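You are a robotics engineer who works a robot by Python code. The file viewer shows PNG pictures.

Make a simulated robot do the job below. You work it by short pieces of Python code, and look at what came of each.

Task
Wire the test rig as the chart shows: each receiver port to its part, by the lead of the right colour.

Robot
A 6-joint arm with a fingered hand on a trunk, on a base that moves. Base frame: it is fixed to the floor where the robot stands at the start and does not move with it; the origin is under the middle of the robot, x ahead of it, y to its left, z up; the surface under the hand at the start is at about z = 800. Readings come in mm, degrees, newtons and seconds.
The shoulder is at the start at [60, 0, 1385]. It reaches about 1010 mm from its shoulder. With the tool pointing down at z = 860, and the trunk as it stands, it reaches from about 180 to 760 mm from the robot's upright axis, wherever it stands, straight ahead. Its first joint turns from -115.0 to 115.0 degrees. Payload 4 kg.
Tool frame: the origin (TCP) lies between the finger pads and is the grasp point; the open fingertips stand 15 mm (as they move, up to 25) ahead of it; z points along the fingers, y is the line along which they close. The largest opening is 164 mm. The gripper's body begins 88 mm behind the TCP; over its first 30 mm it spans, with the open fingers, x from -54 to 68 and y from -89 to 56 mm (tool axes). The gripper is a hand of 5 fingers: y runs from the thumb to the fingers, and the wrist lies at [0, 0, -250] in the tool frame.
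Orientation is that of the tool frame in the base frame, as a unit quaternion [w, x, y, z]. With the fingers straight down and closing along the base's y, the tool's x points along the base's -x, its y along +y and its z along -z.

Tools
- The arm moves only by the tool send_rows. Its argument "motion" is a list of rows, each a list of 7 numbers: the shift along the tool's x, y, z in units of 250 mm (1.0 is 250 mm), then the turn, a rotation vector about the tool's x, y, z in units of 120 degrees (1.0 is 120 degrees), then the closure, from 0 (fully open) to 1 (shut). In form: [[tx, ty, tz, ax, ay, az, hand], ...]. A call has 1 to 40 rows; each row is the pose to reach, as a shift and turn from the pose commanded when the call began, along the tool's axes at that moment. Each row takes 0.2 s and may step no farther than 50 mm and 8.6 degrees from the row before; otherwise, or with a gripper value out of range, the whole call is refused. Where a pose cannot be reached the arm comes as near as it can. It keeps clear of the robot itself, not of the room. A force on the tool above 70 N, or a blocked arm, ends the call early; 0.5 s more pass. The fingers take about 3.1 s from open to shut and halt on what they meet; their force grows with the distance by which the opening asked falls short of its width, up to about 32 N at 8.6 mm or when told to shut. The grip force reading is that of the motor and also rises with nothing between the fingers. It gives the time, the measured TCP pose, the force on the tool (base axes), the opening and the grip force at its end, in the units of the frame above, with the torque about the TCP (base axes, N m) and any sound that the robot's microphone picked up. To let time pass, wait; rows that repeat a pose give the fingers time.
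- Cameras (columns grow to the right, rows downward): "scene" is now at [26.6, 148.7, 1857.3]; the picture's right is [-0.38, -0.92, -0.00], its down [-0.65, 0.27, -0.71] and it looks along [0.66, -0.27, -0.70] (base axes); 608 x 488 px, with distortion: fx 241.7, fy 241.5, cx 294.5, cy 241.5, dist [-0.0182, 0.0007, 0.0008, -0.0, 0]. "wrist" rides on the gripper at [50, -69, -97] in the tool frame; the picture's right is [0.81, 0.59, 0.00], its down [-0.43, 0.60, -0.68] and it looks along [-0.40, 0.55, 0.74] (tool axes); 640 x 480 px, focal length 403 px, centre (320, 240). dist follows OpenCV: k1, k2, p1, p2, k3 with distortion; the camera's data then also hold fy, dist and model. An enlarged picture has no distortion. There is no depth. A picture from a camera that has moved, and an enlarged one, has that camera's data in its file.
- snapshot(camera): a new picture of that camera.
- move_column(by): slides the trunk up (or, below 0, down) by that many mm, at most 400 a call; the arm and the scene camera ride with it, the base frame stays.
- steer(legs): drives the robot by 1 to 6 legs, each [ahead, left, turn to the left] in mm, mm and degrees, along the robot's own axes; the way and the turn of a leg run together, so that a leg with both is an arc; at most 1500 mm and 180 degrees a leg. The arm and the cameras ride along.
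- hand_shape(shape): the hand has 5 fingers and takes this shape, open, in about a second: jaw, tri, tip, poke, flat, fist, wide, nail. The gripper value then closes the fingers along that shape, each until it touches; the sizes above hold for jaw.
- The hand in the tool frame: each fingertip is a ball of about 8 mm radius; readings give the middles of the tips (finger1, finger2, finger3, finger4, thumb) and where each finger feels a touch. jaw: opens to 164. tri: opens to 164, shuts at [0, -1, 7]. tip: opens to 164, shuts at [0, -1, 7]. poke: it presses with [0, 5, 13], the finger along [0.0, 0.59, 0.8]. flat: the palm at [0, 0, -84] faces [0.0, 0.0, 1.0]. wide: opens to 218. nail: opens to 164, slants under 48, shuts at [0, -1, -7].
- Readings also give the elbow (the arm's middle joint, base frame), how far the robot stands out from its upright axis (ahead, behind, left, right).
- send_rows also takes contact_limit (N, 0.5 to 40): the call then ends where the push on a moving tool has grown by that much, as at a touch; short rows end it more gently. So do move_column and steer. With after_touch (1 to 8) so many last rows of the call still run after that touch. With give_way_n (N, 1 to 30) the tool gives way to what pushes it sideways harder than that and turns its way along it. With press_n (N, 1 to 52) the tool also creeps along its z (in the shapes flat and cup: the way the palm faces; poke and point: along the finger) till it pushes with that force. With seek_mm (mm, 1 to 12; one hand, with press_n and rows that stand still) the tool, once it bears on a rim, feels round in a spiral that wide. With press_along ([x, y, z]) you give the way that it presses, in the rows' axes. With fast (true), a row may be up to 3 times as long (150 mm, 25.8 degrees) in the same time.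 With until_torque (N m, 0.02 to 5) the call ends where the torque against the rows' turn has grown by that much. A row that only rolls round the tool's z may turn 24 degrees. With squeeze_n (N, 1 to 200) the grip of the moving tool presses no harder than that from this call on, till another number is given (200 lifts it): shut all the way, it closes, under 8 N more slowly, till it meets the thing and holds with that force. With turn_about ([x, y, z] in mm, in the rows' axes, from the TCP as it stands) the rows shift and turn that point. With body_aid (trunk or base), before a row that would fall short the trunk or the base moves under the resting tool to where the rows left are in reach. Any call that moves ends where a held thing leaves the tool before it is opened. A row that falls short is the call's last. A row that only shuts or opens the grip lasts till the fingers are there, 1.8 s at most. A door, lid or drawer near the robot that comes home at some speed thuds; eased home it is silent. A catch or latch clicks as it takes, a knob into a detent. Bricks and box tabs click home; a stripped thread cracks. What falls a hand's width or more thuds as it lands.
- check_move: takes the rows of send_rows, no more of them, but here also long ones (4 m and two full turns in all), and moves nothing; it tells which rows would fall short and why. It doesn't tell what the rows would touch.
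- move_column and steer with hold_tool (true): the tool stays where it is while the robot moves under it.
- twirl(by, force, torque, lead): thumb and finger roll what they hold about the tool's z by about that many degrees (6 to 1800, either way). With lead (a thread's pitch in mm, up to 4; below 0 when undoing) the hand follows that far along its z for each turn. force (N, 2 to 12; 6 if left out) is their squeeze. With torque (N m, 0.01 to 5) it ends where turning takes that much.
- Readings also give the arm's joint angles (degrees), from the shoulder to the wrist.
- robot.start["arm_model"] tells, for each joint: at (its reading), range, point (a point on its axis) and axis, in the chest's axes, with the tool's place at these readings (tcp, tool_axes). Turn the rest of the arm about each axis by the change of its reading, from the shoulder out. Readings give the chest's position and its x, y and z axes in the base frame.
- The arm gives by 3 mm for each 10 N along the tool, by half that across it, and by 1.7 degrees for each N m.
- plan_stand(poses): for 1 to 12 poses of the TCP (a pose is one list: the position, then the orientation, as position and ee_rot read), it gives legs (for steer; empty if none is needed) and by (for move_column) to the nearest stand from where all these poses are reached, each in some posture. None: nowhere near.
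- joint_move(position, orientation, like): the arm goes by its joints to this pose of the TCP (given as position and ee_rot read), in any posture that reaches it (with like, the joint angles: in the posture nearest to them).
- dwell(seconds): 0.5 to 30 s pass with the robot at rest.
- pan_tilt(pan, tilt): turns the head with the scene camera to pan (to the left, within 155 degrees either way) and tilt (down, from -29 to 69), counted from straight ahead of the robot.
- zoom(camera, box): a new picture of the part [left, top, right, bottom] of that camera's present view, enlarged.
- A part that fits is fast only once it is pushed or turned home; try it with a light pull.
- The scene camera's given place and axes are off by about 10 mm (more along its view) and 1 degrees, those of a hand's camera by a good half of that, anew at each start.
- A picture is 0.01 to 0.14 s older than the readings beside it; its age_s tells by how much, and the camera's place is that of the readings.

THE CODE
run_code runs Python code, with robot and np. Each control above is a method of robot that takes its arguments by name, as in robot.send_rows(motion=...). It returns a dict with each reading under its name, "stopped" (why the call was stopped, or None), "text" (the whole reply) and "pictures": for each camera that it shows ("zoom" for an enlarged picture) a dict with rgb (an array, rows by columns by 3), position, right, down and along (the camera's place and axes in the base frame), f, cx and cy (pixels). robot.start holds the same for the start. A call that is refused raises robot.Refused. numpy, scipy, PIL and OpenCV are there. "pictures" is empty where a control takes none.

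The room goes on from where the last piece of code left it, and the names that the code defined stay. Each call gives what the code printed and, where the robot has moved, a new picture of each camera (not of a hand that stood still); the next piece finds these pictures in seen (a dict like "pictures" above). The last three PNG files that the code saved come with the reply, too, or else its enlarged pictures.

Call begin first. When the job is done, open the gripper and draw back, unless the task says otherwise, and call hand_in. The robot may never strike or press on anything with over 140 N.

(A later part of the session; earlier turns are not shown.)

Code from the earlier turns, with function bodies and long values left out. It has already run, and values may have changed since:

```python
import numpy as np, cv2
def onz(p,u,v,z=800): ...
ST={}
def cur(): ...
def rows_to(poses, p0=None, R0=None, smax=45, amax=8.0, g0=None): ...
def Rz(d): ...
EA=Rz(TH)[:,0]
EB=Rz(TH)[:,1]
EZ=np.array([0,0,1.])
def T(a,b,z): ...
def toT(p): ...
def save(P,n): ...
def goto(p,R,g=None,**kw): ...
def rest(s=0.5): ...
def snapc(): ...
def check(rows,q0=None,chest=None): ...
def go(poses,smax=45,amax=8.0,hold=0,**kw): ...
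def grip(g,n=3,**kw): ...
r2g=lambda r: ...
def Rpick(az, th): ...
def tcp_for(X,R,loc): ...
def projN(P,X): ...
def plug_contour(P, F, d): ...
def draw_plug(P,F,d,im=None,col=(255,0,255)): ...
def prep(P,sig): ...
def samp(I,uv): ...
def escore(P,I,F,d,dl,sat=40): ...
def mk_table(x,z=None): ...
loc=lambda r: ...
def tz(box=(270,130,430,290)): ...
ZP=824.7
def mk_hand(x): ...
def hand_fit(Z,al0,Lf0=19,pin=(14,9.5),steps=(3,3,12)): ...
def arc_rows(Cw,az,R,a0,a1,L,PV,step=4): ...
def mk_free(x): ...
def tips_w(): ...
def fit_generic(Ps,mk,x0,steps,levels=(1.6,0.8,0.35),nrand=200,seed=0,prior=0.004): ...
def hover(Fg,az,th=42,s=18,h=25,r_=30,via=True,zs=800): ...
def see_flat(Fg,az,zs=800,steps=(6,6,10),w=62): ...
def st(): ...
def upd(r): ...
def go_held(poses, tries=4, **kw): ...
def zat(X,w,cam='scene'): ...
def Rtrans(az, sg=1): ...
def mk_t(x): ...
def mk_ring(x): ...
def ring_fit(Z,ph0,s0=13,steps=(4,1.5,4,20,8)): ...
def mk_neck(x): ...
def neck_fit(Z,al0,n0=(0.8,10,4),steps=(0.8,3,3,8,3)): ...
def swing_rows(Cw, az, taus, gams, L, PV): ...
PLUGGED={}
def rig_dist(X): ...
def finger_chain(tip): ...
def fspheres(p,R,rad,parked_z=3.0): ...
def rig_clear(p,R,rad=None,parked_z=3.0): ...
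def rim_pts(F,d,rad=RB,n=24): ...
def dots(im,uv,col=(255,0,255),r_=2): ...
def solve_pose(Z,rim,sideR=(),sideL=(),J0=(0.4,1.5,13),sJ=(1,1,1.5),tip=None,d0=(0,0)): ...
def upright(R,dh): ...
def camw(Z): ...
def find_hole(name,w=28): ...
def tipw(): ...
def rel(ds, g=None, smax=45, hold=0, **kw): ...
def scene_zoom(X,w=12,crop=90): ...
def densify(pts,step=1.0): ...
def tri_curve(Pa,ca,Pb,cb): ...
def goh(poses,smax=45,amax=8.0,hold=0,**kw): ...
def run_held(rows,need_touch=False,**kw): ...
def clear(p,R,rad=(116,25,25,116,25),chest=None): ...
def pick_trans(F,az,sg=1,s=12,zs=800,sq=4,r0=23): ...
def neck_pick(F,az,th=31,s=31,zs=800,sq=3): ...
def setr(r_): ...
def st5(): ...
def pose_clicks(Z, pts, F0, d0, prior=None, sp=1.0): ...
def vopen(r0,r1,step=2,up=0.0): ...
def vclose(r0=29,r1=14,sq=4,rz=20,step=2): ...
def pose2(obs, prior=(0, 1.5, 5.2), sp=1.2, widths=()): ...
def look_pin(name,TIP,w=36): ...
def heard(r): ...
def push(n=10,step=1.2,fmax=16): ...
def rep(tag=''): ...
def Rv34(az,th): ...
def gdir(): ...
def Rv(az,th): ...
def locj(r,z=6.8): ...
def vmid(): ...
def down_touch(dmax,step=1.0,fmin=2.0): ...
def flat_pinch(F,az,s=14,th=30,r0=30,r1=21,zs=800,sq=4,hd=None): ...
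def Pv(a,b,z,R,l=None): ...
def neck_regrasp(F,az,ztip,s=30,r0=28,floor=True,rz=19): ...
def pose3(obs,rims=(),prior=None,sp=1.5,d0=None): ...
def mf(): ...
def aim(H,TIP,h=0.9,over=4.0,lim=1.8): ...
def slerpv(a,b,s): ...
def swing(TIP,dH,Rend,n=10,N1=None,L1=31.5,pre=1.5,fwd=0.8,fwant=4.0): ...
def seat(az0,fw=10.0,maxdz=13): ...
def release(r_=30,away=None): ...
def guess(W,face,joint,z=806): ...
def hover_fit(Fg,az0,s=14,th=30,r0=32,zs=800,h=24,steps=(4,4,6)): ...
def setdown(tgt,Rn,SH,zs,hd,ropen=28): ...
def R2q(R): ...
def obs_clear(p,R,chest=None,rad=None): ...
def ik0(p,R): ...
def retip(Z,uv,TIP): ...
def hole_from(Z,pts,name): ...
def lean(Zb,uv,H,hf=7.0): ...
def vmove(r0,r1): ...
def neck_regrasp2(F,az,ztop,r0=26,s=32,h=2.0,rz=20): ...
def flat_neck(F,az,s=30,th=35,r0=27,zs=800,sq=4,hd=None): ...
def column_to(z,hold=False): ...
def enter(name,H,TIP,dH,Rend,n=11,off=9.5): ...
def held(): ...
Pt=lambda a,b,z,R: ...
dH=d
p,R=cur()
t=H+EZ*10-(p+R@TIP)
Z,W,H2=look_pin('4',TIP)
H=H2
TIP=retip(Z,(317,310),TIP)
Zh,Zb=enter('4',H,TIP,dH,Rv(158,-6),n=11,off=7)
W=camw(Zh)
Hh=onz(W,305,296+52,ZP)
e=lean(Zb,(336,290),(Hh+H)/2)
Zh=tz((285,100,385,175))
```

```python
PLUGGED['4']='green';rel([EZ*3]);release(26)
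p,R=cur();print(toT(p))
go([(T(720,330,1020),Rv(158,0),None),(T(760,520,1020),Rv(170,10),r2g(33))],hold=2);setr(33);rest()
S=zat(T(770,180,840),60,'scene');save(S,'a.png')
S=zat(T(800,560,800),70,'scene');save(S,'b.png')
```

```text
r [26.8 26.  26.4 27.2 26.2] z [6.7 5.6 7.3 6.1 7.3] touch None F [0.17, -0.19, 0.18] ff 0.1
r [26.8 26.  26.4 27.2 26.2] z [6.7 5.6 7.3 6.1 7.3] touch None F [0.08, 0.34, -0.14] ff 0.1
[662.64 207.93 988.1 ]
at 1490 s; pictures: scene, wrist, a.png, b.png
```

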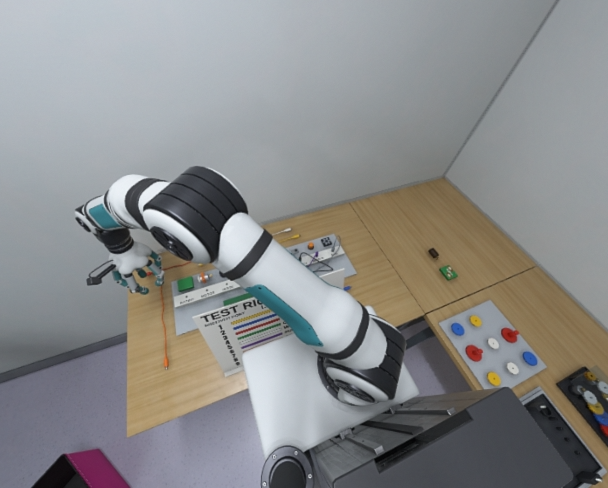

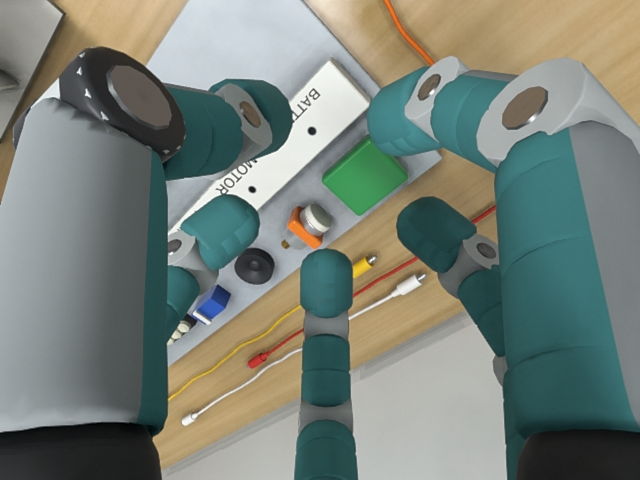

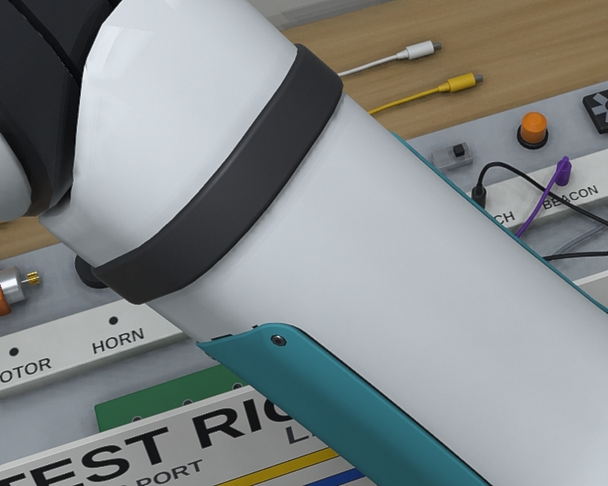

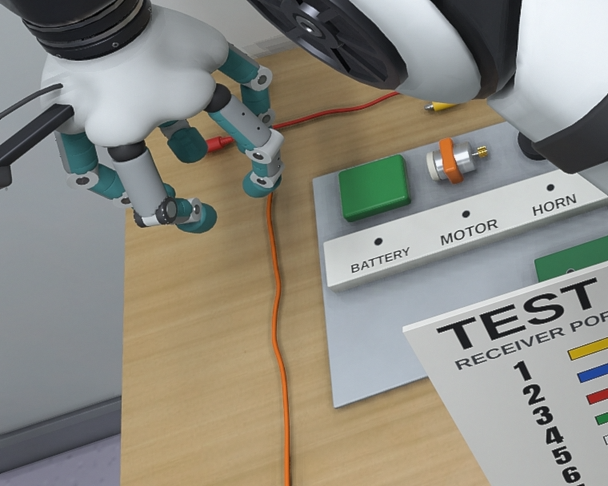

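```python
go([(T(760,300,1060),Rv(160,0),r2g(60))],hold=2);setr(60);rest()
W1=snapc();save(W1,'a.png')
go([(T(840,230,1060),Rv(230,15),None)],hold=2);rest()
W2=snapc();save(W2,'b.png')
```

```text
at 1496 s; pictures: scene, wrist, a.png, b.png
```

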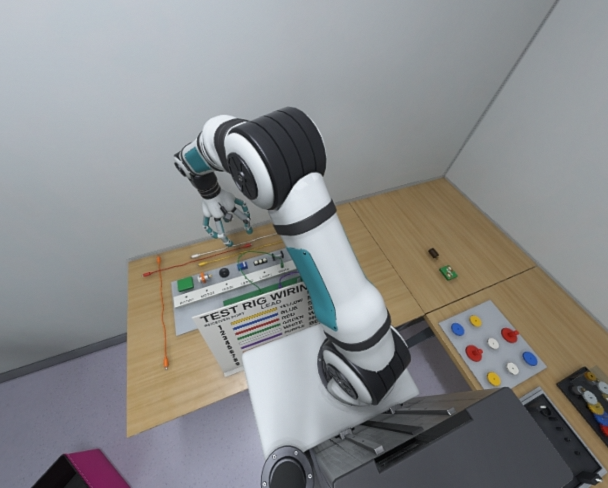

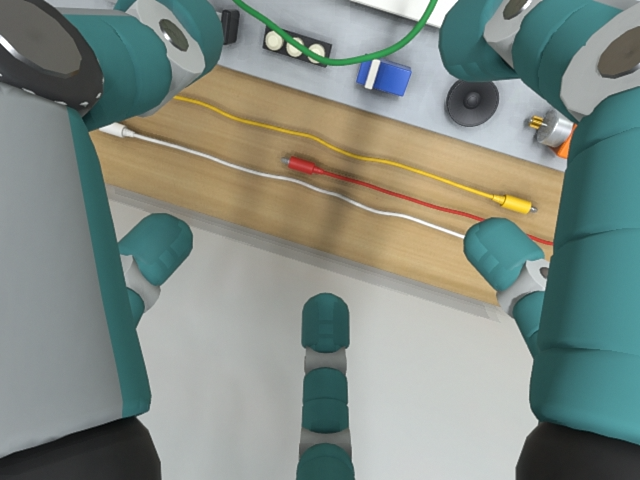

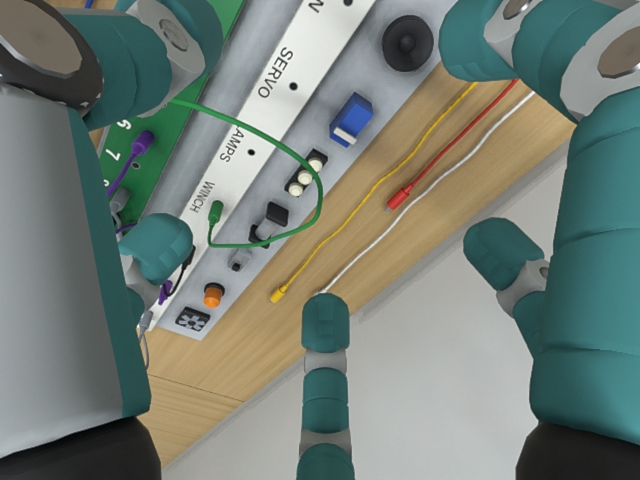

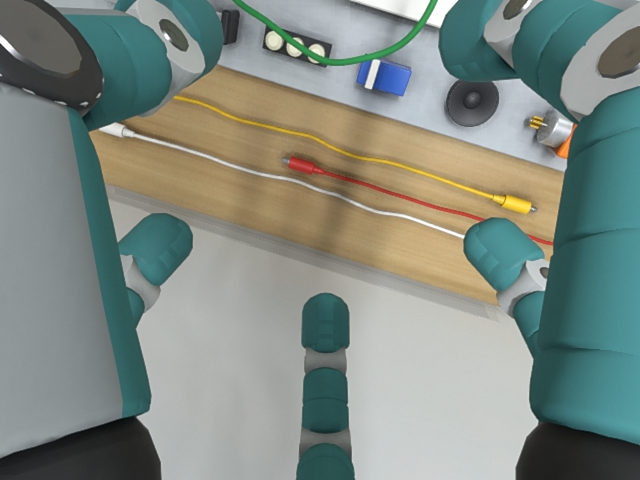

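```python
go([(T(760,450,1050),Rv(190,10),r2g(33)),(T(620,560,930),Rv(179,25),r2g(29))],hold=1)
F,az,sc=hover_fit(T(554,559.5,806),179,s=16,th=30,r0=29,zs=800,h=28)
print(ST['joint angles'])
S=zat(T(930,580,800),25,'scene');save(S,'b.png')
```

```text
fit [553.74 559.6  806.  ] 179.2 0.59
[-55.1, 61.4, 0.0, 81.8, 29.5, 58.5, 35.4]
at 1501 s; pictures: scene, wrist, a.png, b.png
```

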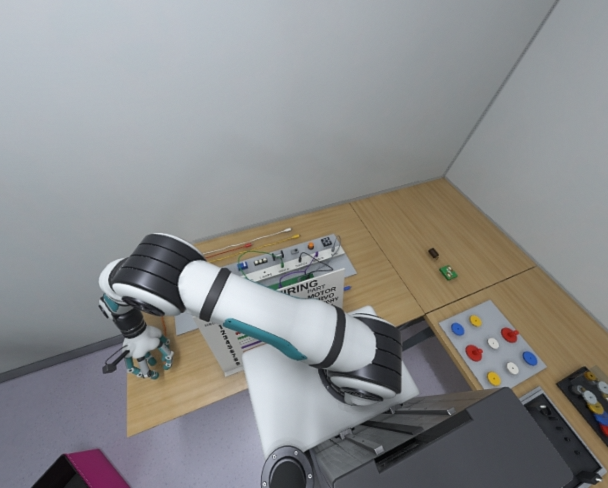

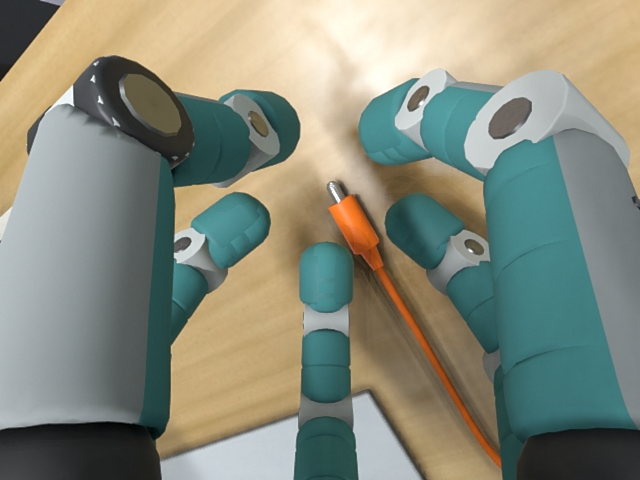

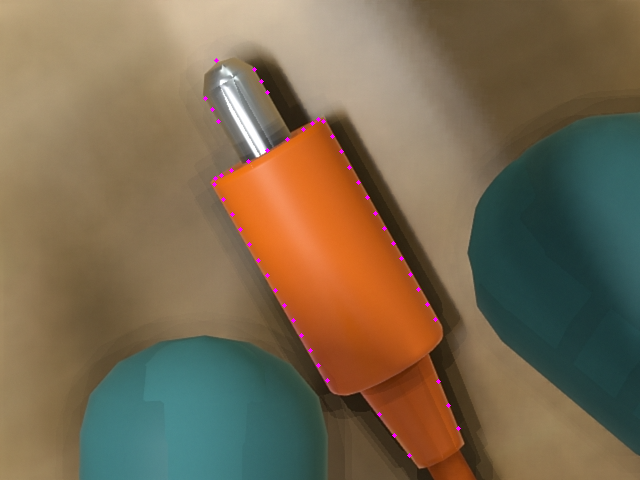

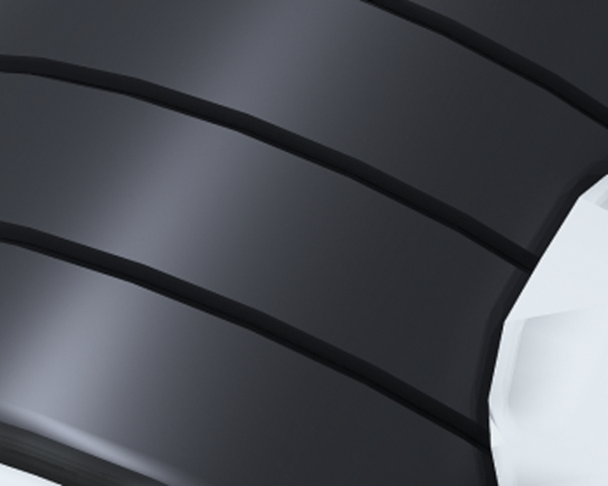

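```python
flat_pinch(F,az,s=16,th=30,r0=29,zs=800)
rel([EZ*5,EZ*20],smax=5,hold=2);st5();print(held())
LJ=locj(16,5.5);setr(15)
if held():
    goh([Pv(470,558,835,Rv(179,15))],smax=8,amax=3,hold=2);rest();st5()
    S=zat(T(880,580,800),35,'scene');save(S,'b.png')
```

```text
rig [17.47  1.26  1.26 17.47 27.49]
err [-2.09 -0.14]
down 6.0 [570.59 557.36 808.61]
r [28.2 28.6 27.9 29.  29.6] z [6.9 5.8 5.8 6.  6.6] touch [None, [12.4, 23.5, 14.9], [-12.2, 24.0, 16.3], None, None] F [0.9, -0.1, 3.4] ff 0.1
None
r [12.5 17.1 15.6 13.1 15. ] z [4.5 5.3 5.6 3.5 3.7] touch [None, [7.3, 12.2, 6.1], [-5.4, 11.1, 6.0], None, None] F [0.3, 0.1, 0.3] ff 3.9
r [12.5 17.1 15.6 13.5 15. ] z [4.5 5.3 5.6 4.7 3.7] touch [None, [6.7, 12.3, 6.2], [-6.6, 11.1, 6.3], None, None] F [0.27, -0.13, 0.2] ff 3.4
True
r [12.5 17.1 15.6 13.5 15. ] z [4.5 5.3 5.6 4.7 3.7] touch [None, [7.4, 11.7, 6.2], [-5.9, 10.5, 5.7], None, None] F [0.24, 0.11, 0.17] ff 3.7
at 1520 s; pictures: scene, wrist, b.png
```

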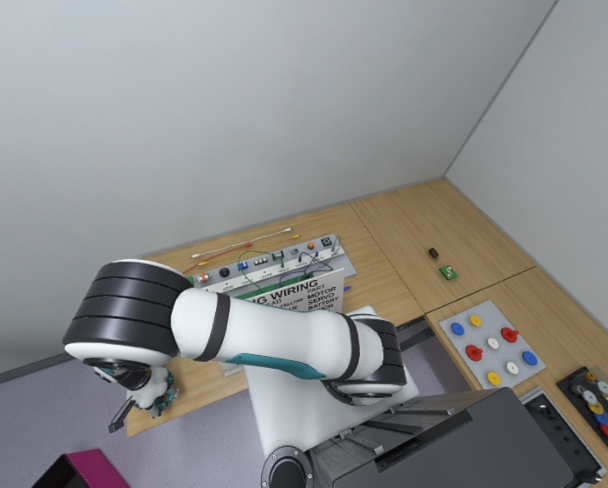

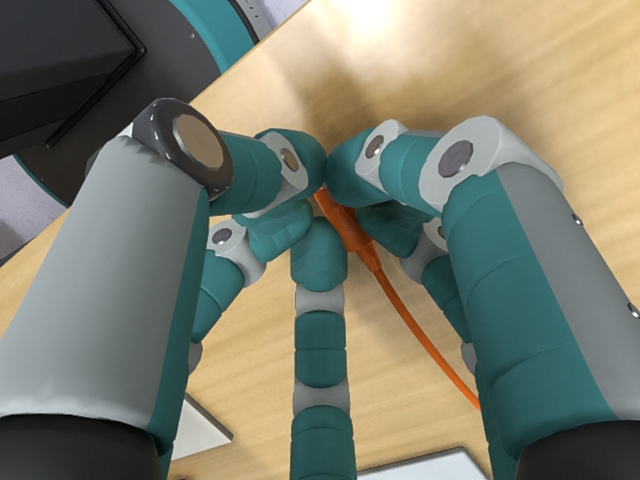

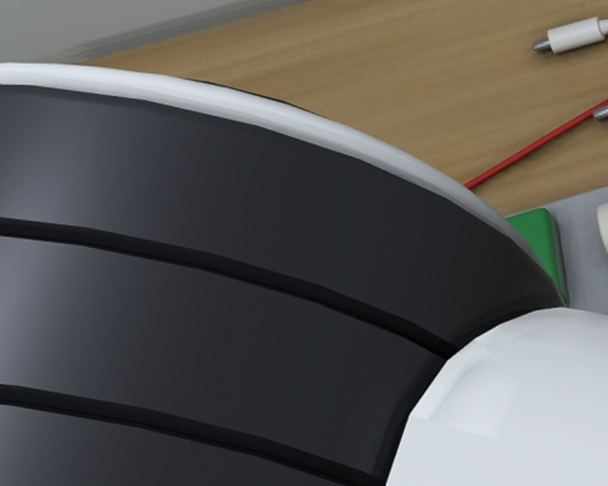

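```python
goh([Pv(520,560,960,Rv(205,-12))],smax=15,amax=4,hold=2);rest();st5()
W=snapc();save(W,'a.png')
S=zat(T(850,580,800),35,'scene');save(S,'b.png')
```

```text
r [12.5 17.1 15.6 13.5 15. ] z [4.5 5.3 5.6 4.7 3.7] touch [None, [5.8, 10.9, 5.6], [-6.3, 10.8, 5.8], None, None] F [-0.33, -0.23, -0.06] ff 4.1
at 1525 s; pictures: scene, wrist, a.png, b.png
```

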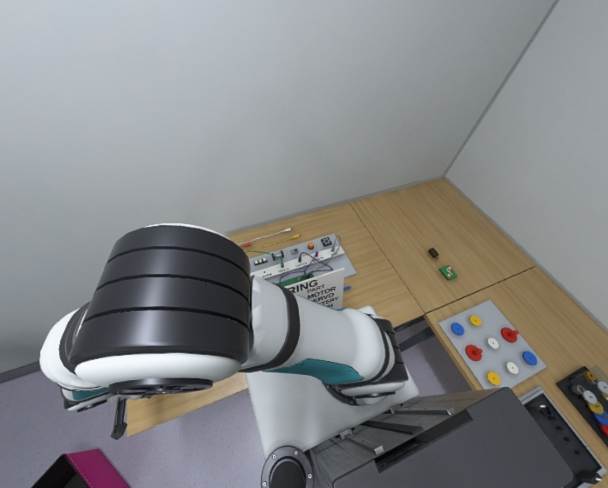

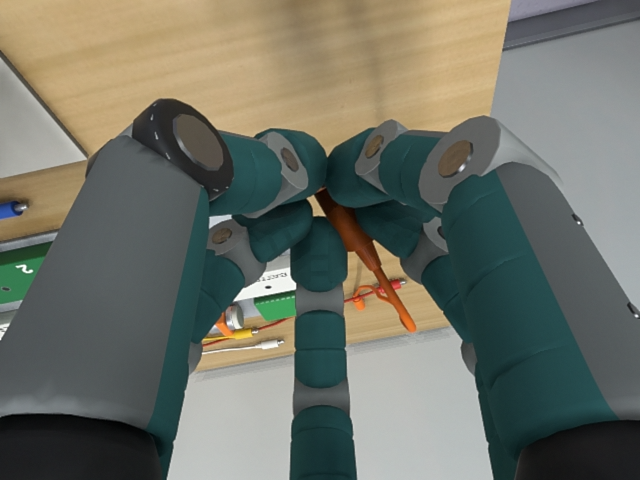

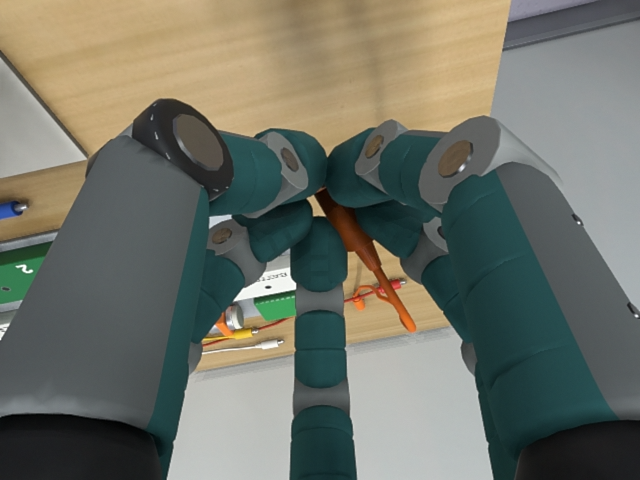

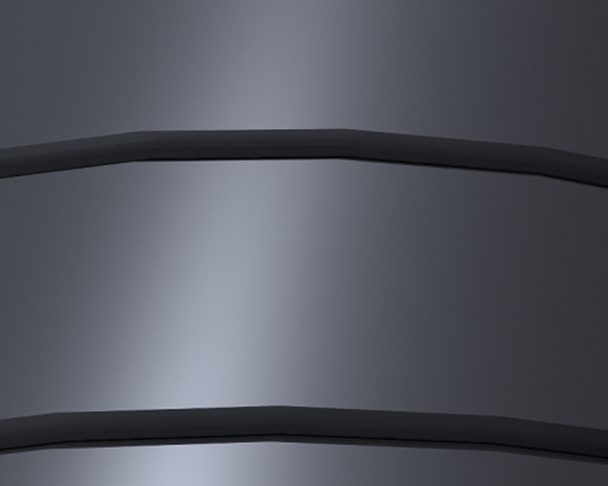

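```python
Z=camw(tz((325,255,435,338)));save(Z,'a.png')
print(toT(onz(W,362,302,806)),toT(onz(W,398,284,806)))
```

```text
[878.68 560.03 806.  ] [849.56 607.35 806.  ]
at 1527 s; pictures: a.png
```

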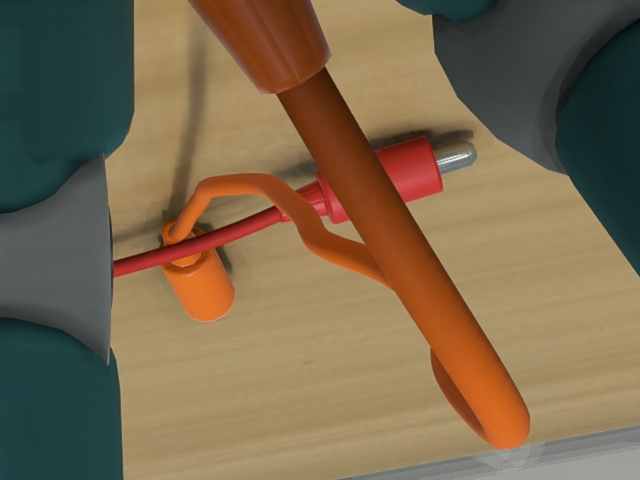

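```python
goh([Pv(600,560,1000,Rv(170,0))],smax=15,amax=4,hold=1)
column_to(1460,True);print(ST['chest position'],toT(cur()[0]),held())
for hd,th in ((150,0),(120,10),(100,20),(90,25)):
    P_=[Pv(720,560,1130,Rv((170+hd)/2,th/2)),Pv(800,555,1215,Rv(hd,th)),Pv(800,550,1300,Rv(hd,th)),Pv(672,480,1300,Rv(hd,th))]
    print(hd,th,check(rows_to(P_,smax=15,amax=4)))
```

```text
[284.7, -25.5, 1458.0] [ 589.16  562.66 1004.8 ] True
150 0 {'ok': True, 'margin': np.float64(14.8), 'step': np.float64(4.2), 'clear': np.float64(121.5), 'q': array([-51.49,  23.38,   0.  , 103.24,   0.09,  53.21,  81.45])}
120 10 {'ok': True, 'margin': np.float64(17.4), 'step': np.float64(4.2), 'clear': np.float64(121.6), 'q': array([-46.79,  22.43,   0.  , 104.95,  12.6 ,  50.23,  98.92])}
100 20 {'ok': True, 'margin': np.float64(28.5), 'step': np.float64(3.7), 'clear': np.float64(121.2), 'q': array([-43.22,  18.55,   0.  , 112.27,  26.14,  40.76, 104.52])}
90 25 {'ok': True, 'margin': np.float64(29.8), 'step': np.float64(3.5), 'clear': np.float64(121.0), 'q': array([-42.32,  16.02,   0.  , 117.23,  34.17,  33.99, 105.81])}
at 1536 s; pictures: scene, wrist
```

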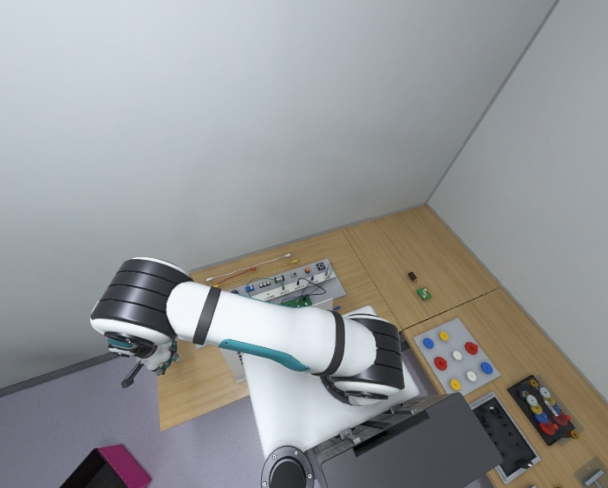

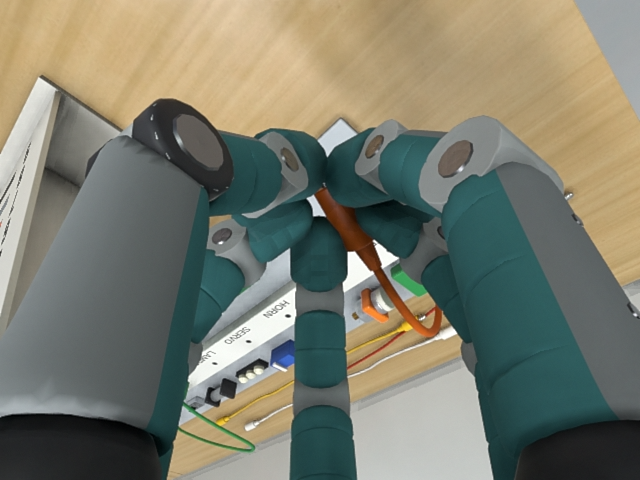

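```python
hd,th=115,20
goh([Pv(720,555,1120,Rv(145,10)),Pv(800,560,1200,Rv(hd,th)),Pv(810,560,1270,Rv(hd,th))],smax=12,amax=4,hold=2);rest(1);st5()
S=zat(T(830,560,900),45,'scene');save(S,'a.png')
```

```text
r [12.5 16.2 15.6 13.5 15. ] z [4.5 4.9 5.6 4.7 3.7] touch [None, [6.2, 11.3, 6.8], [-6.2, 9.4, 6.5], None, None] F [-0.06, -0.09, 0.0] ff 3.9
at 1546 s; pictures: scene, wrist, a.png
```

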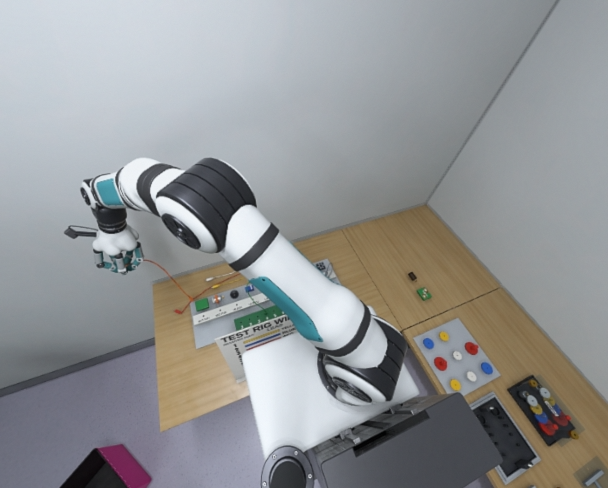

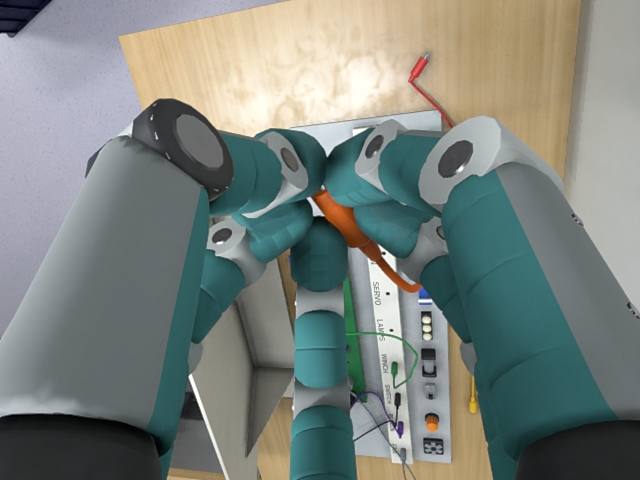

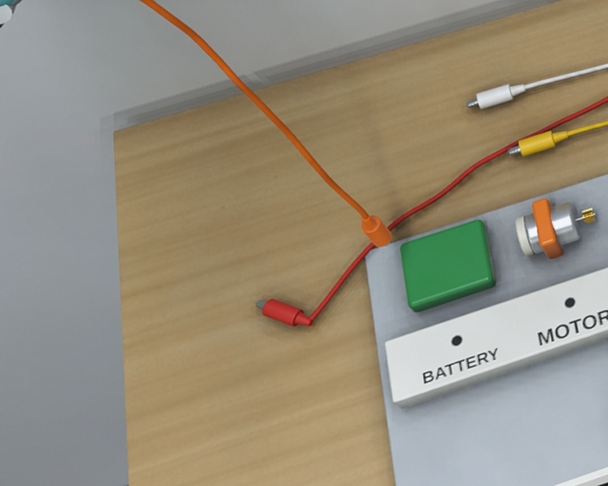

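```python
goh([Pv(645,545,1275,Rv(hd,th))],smax=12,amax=4,hold=2);rest(2)
S=zat(T(680,480,850),40,'scene');save(S,'a.png')
goh([Pv(645,545,1215,Rv(hd,th)),Pv(650,510,1175,Rv(hd,th)),Pv(680,440,1120,Rv(hd,th))],smax=10,amax=4,hold=2);rest(1);st5()
S=zat(T(680,480,820),40,'scene');save(S,'b.png')
```

```text
r [12.5 15.7 15.6 13.5 15. ] z [4.5 4.9 5.6 4.7 3.7] touch [None, [6.0, 12.4, 12.5], [-5.9, 11.2, 12.4], None, None] F [0.01, 0.24, -0.2] ff 4.3
at 1560 s; pictures: scene, wrist, a.png, b.png
```

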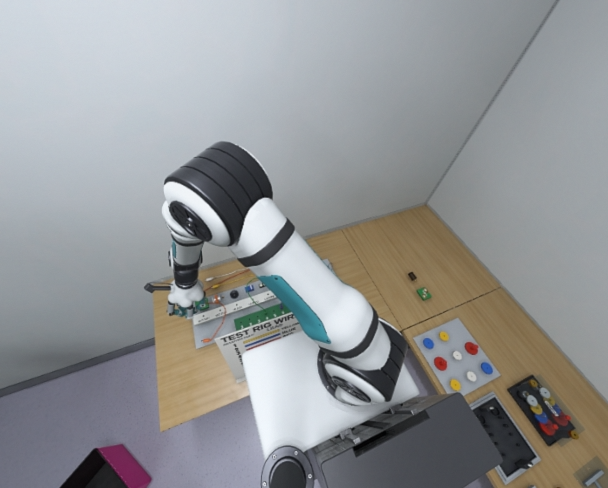

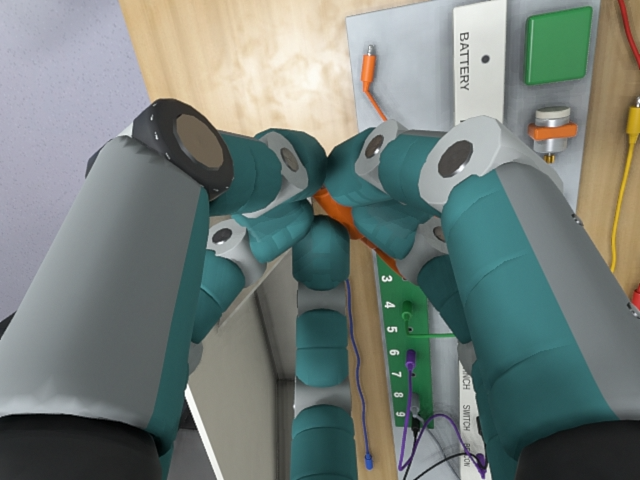

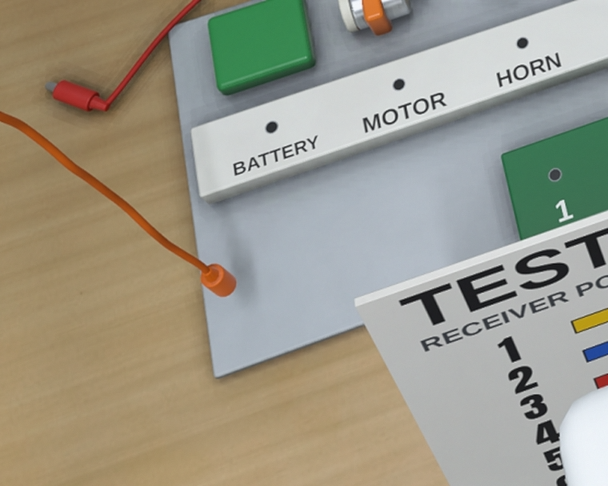

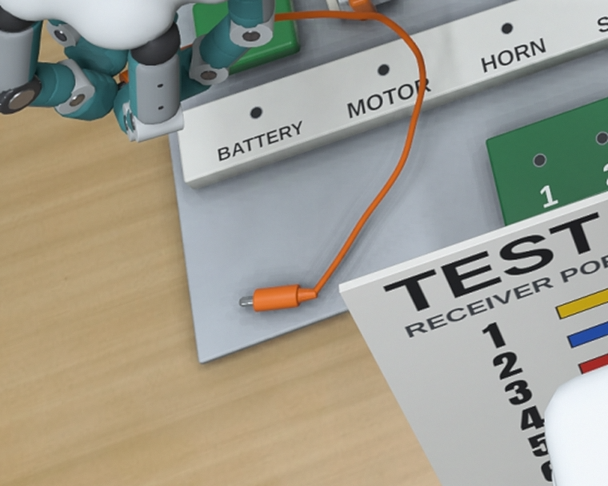

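```python
Zp=tz((230,130,450,295));save(Zp,'a.png')
p,R=cur();print(toT(p),ST['chest position']);S=zat(p,25,'scene');save(S,'b.png')
```

```text
[ 678.59  447.7  1129.9 ] [285.9, -27.2, 1459.1]
at 1564 s; pictures: a.png, b.png
```

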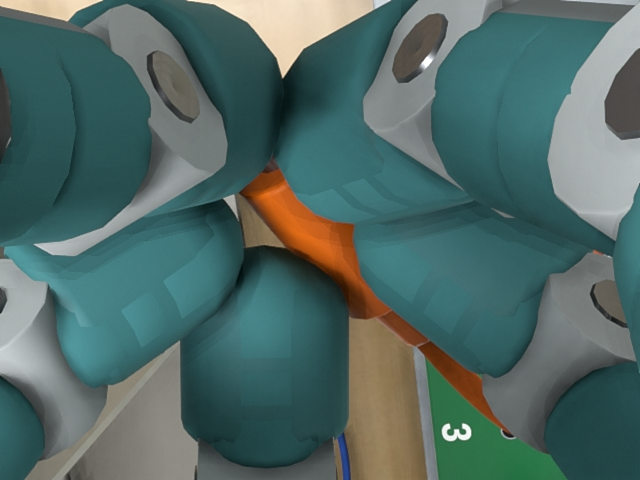

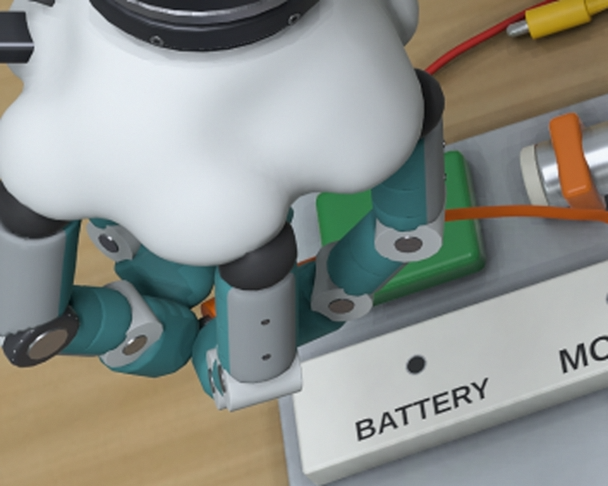

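```python
goh([Pv(730,380,1060,Rv(135,20)),Pv(790,330,960,Rv(160,15))],smax=10,amax=3,hold=1);st5()
column_to(1236,True);st5()
goh([Pv(880,300,895,Rv(180,8)),Pv(810,297,880,Rv(180,18)),Pv(730,295,866,Rv(180,30))],smax=12,amax=3,hold=2);rest();st5()
Zp=tz((230,130,450,295));save(Zp,'a.png')
S=zat(T(760,380,830),50,'scene');save(S,'b.png')
```

```text
r [12.5 15.7 15.6 13.5 15. ] z [4.5 4.9 5.6 4.7 3.7] touch [None, [6.0, 11.6, 12.8], [-5.7, 10.4, 11.6], None, None] F [-0.9, -0.6, -0.4] ff 3.4
r [12.5 15.7 15.6 13.5 15. ] z [4.5 4.9 5.6 4.7 3.7] touch [None, [6.0, 12.3, 13.5], [-5.9, 10.7, 11.7], None, None] F [-0.2, 0.0, 0.9] ff 3.6
(resumed) True
r [10.4 14.1 13.6 11.1 13.2] z [3.9 6.3 6.1 3.4 4.5] touch [None, [7.1, 9.9, 10.9], [-6.7, 8.8, 12.2], None, None] F [0.0, 0.33, 0.18] ff 3.7
at 1584 s; pictures: scene, wrist, a.png, b.png
```

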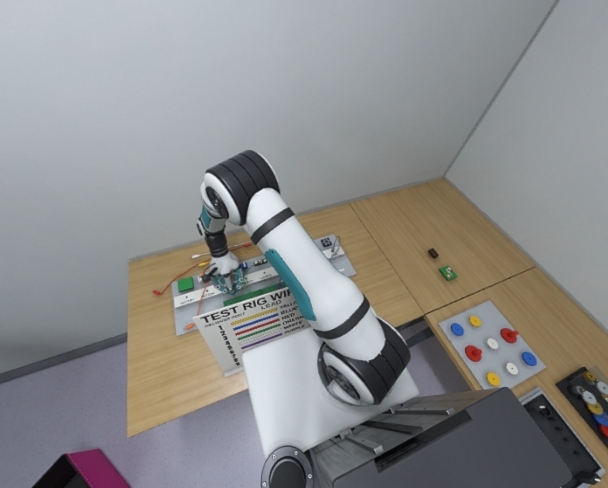

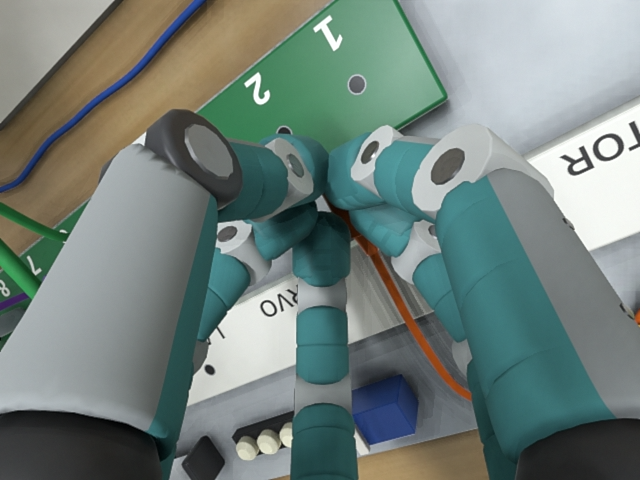

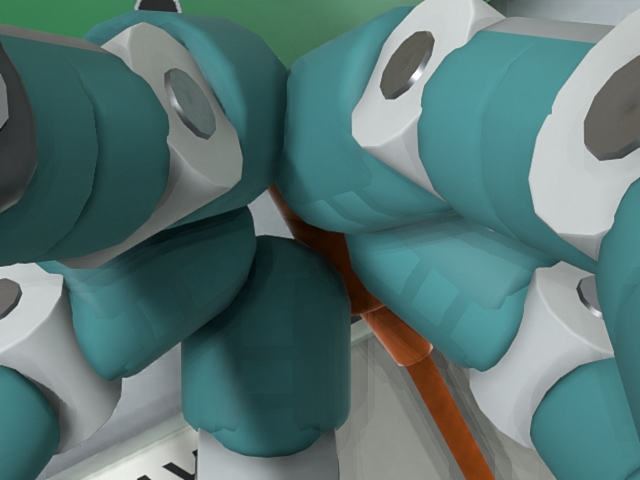

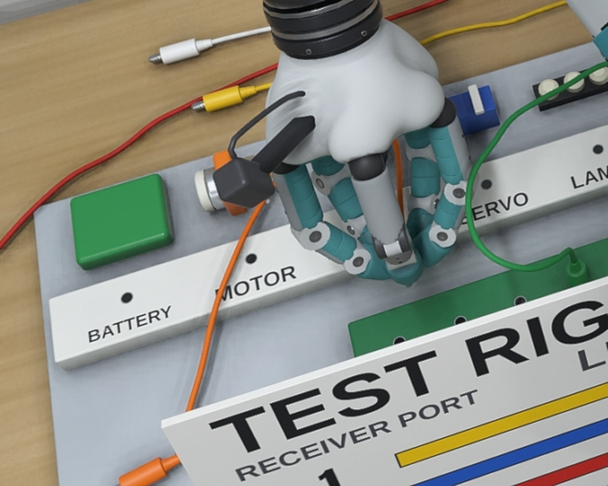

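```python
Fh,dh,e=pose_clicks(Zp,[(-24,(368,298)),(-34,(414,351))],[0,0,12],-gdir()*0.97+[0,0,.2],prior=[0,10,11.5],sp=0.7);SH=Fh-24*dh;print(Fh,dh,e,SH)
Rn=Rv(180,30);print(toT(Rn@dh))
```

```text
[-1.06 -3.33 13.5 ] [-0.03 -0.99  0.17] 0.5113111246443816 [-0.45 20.31  9.42]
[-0.94 -0.03  0.35]
at 1584 s; pictures: none, as the robot has not moved
```

```python
Rn=Rv(180,18)
F,az,sc=setdown(T(710.5,295,ZP+6),Rn,SH,ZP,180,28)
```

```text
down 2.0 [702.9  296.05 840.17]
r [10.4 14.1 13.7 11.1 13.2] z [3.9 5.8 5.4 3.4 4.5] touch [None, [7.0, 8.8, 11.3], [-7.4, 8.4, 11.1], None, None] F [-1.4, -1.0, 3.4] ff 3.8
None
r [27.6 28.6 26.5 28.2 28.4] z [5.6 7.2 6.5 6.6 7. ] touch None F [-0.32, 0.18, -0.24] ff 0.0
fit [693.55 297.68 830.7 ] 167.9 0.19 [705.82 297.5  839.52]
at 1593 s; pictures: scene, wrist, a.png
```

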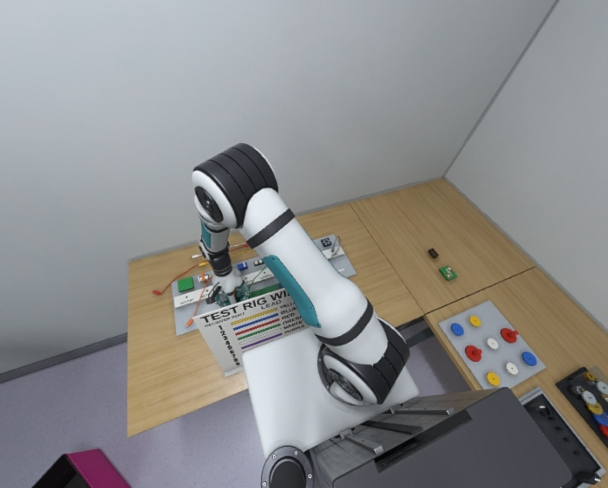

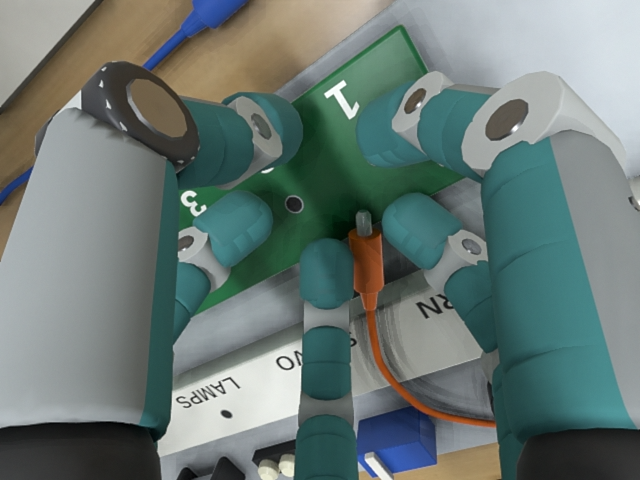

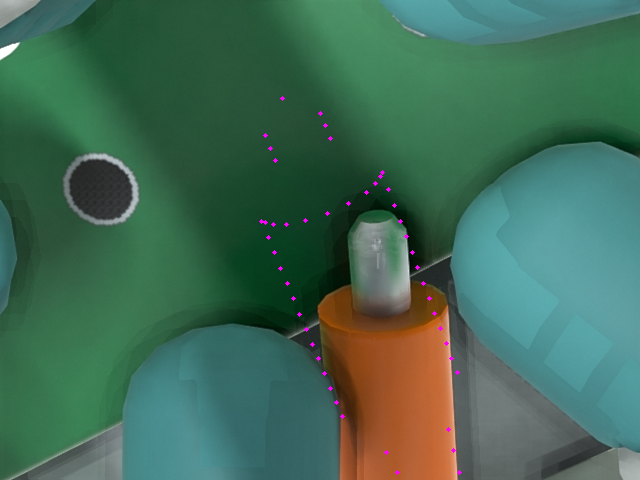

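```python
Z=camw(tz((310,195,430,325)));save(Z,'a.png')
rel([EZ*25-EB*12],smax=6,hold=2);rest()
Z2=zat(T(720,290,826),55,'wrist');save(Z2,'b.png')
```

```text
at 1595 s; pictures: scene, wrist, a.png, b.png
```

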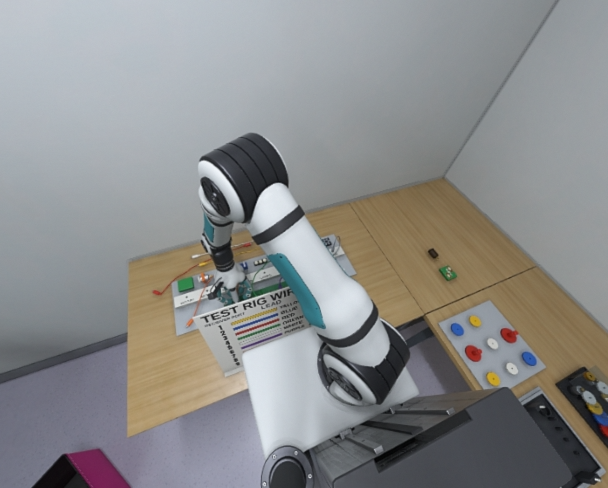

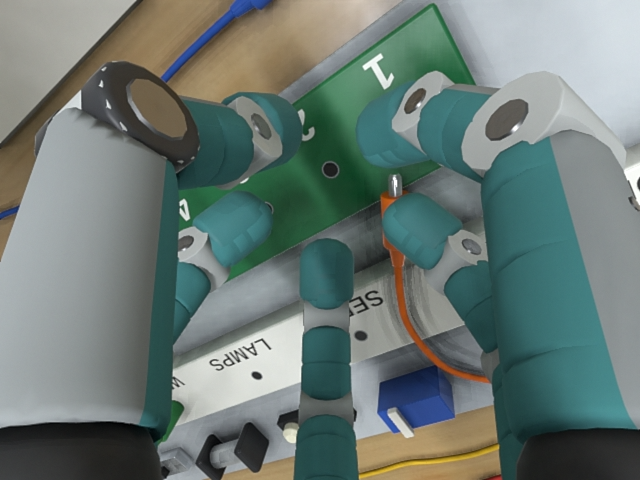

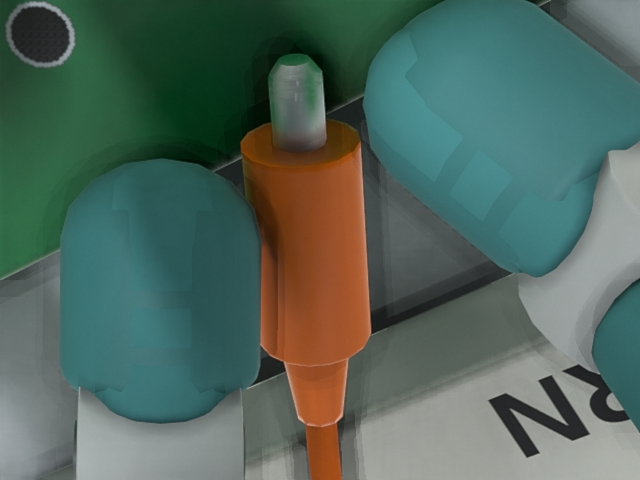

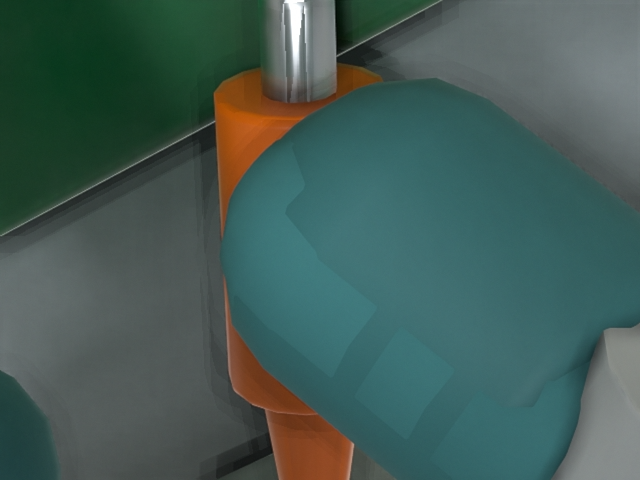

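```python
def mk5(x):
    return T(x[0],x[1],x[2]),Rz(x[3])@(EA*np.cos(np.radians(x[4]))+EZ*np.sin(np.radians(x[4])))
Fg=onz(Z,301,143,827.5);J=onz(Z,322,418,827);dd=toT(Fg-J);az=np.degrees(np.arctan2(dd[1],dd[0]));print(toT(Fg),toT(J),az,np.linalg.norm(dd))
x,sc=fit_generic([Z,Z2],mk5,[*toT(Fg),az,0],(2,2,3,4,6),nrand=300);print(x,sc);F,d=mk5(x);az=x[3]
save(draw_plug(Z,F,d),'a.png')
for hd in (az,170):
  for th in (30,22):
    for s in (12,15):
        Rp=Rv(hd,th);setr(25);X=F-d*s+EZ*1.0
        print(round(hd),th,s,toT(X),rig_clear(tcp_for(X,Rp,locj(25)),Rp).round(1))
```

```text
[709.07 295.28 827.5 ] [741.17 278.42 827.  ] 152.29869006783514 36.268347414297075
[708.67 295.15 825.94 153.72  -4.24] 0.29629366780535055
154 30 12 [719.4  289.86 827.83] [ 9.4 -0.9 -2.9  9.4 18. ]
154 30 15 [722.08 288.53 828.05] [ 9.7 -1.1 -0.6  9.6 18.2]
154 22 12 [719.4  289.86 827.83] [ 5.9  1.  -2.9  5.9 12.3]
154 22 15 [722.08 288.53 828.05] [ 6.1  0.7 -0.6  6.1 12.6]
170 30 12 [719.4  289.86 827.83] [ 9.4  0.4  0.5  9.4 18. ]
170 30 15 [722.08 288.53 828.05] [ 9.6  0.2  2.5  9.6 18.2]
170 22 12 [719.4  289.86 827.83] [ 5.9  3.1  0.5  5.9 12.3]
170 22 15 [722.08 288.53 828.05] [ 6.1  2.   3.1  6.1 12.6]
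at 1595 s; pictures: a.png
```

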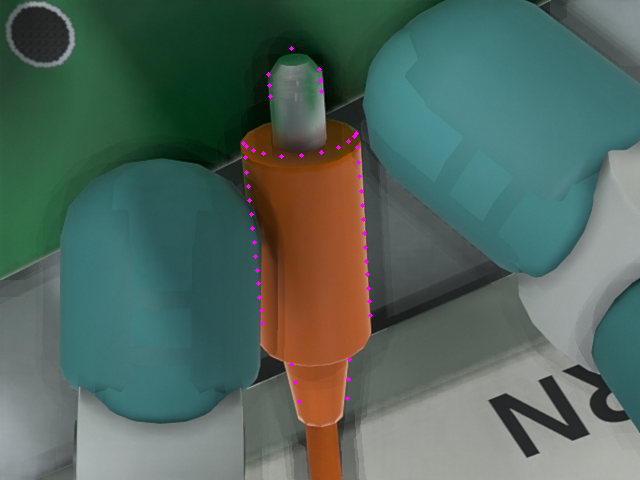

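```python
F=T(709,295.3,827.5);d=mk5([0,0,0,152.5,-4.5])[1]
Rp=Rv(164,26);setr(25);X=F-d*15+EZ*1.2;pp=tcp_for(X,Rp,locj(25));print(toT(X),rig_clear(pp,Rp))
go([(pp+[0,0,22],Rp,r2g(25))],hold=2);goto(pp+[0,0,8],Rp);print(vmid())
e=toT(X)-vmid();rel([EA*e[0]+EB*e[1]+EZ*e[2]*0.5,EA*e[0]+EB*e[1]+EZ*e[2]],smax=2,hold=2);print(vmid());st5()
save(tz((220,110,440,290)),'b.png')
vclose(25,21,4,21,2.0)
rel([EZ*5,EZ*22],smax=5,hold=2);st5();print(held())
Zp=tz((230,130,450,295));save(Zp,'a.png')
```

```text
[722.26 288.4  829.88] [ 9.7   2.01  2.64  9.7  17.27]
[722.41 288.35 837.68]
[721.54 286.1  828.58]
r [25.6 23.8 24.2 25.2 25.8] z [5.7 6.  6.9 5.7 6.7] touch None F [-0.12, 0.26, 0.25] ff 0.0
None
r [13.6 16.3 16.2 11.8 13.6] z [3.9 5.8 6.  3.8 5. ] touch [[8.3, -1.4, 7.9], [5.7, 10.9, 4.7], [-6.6, 10.7, 5.6], None, [0.5, -7.1, 7.2]] F [-0.3, 0.1, 0.4] ff 4.1
r [12.7 15.7 16.4 13.  13.6] z [4.1 4.9 6.  2.6 5. ] touch [[8.0, -2.2, 6.4], [5.3, 10.3, 4.8], [-6.5, 11.3, 5.7], None, [0.1, -7.0, 7.0]] F [-0.15, 0.34, -0.34] ff 3.9
True
at 1604 s; pictures: scene, wrist, b.png, a.png
```

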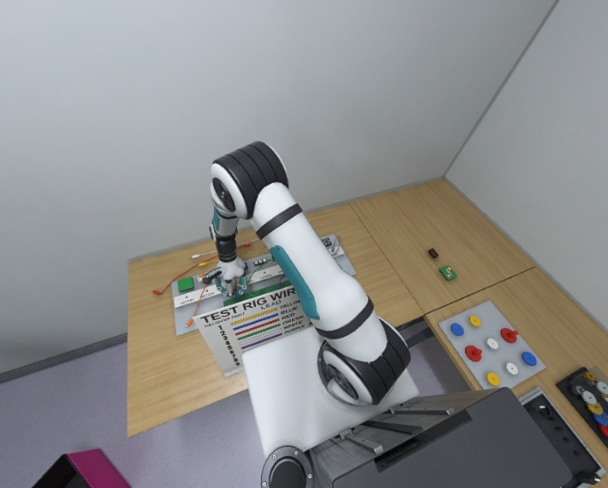

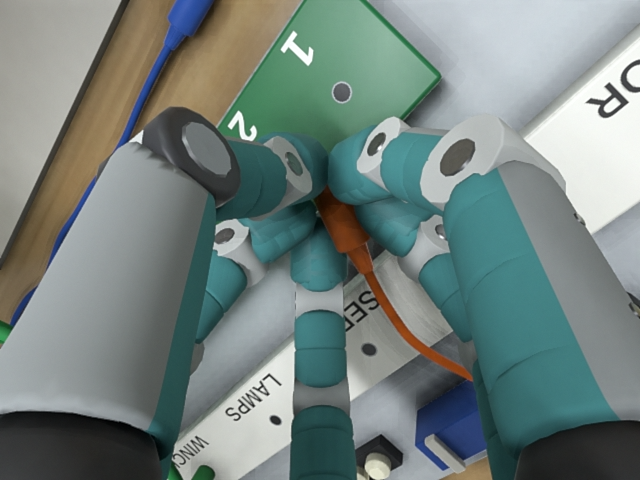

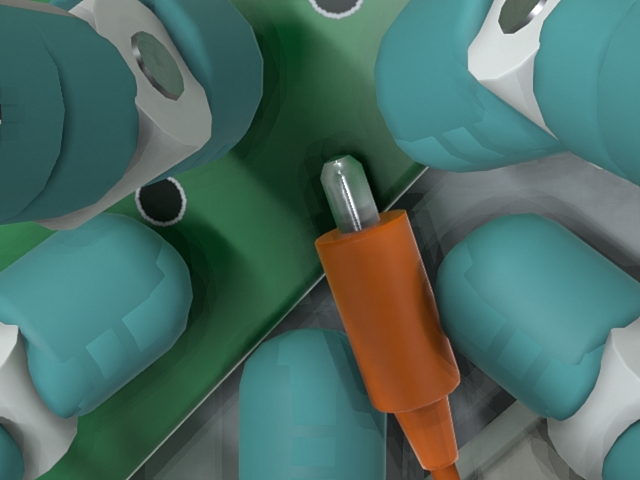

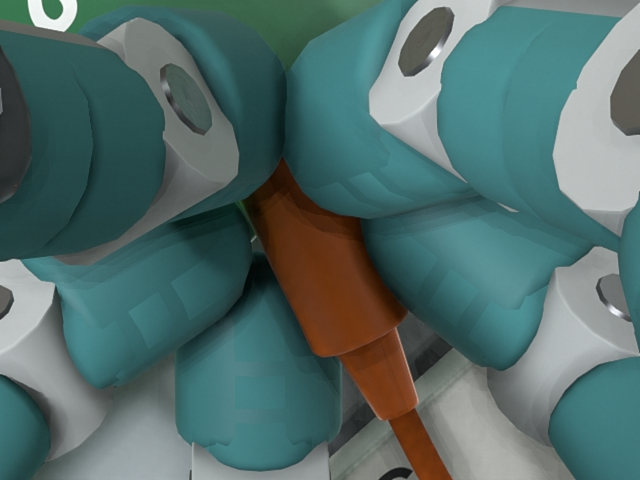

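```python
LJ=locj(16,5.5);setr(15)
goh([Pv(800,295,875,Rv(172,22)),Pv(730,295,860,Rv(172,30))],smax=12,amax=3,hold=2);rest();st5()
Zp=tz((230,130,450,295));save(Zp,'b.png')
```

```text
r [12.7 15.7 16.4 13.  13.6] z [4.1 4.9 6.  2.6 5. ] touch [[8.1, -2.0, 7.2], [6.0, 9.9, 5.0], [-6.0, 10.5, 4.8], None, [0.8, -7.7, 6.9]] F [0.12, 0.32, -0.33] ff 3.6
at 1607 s; pictures: scene, wrist, b.png
```

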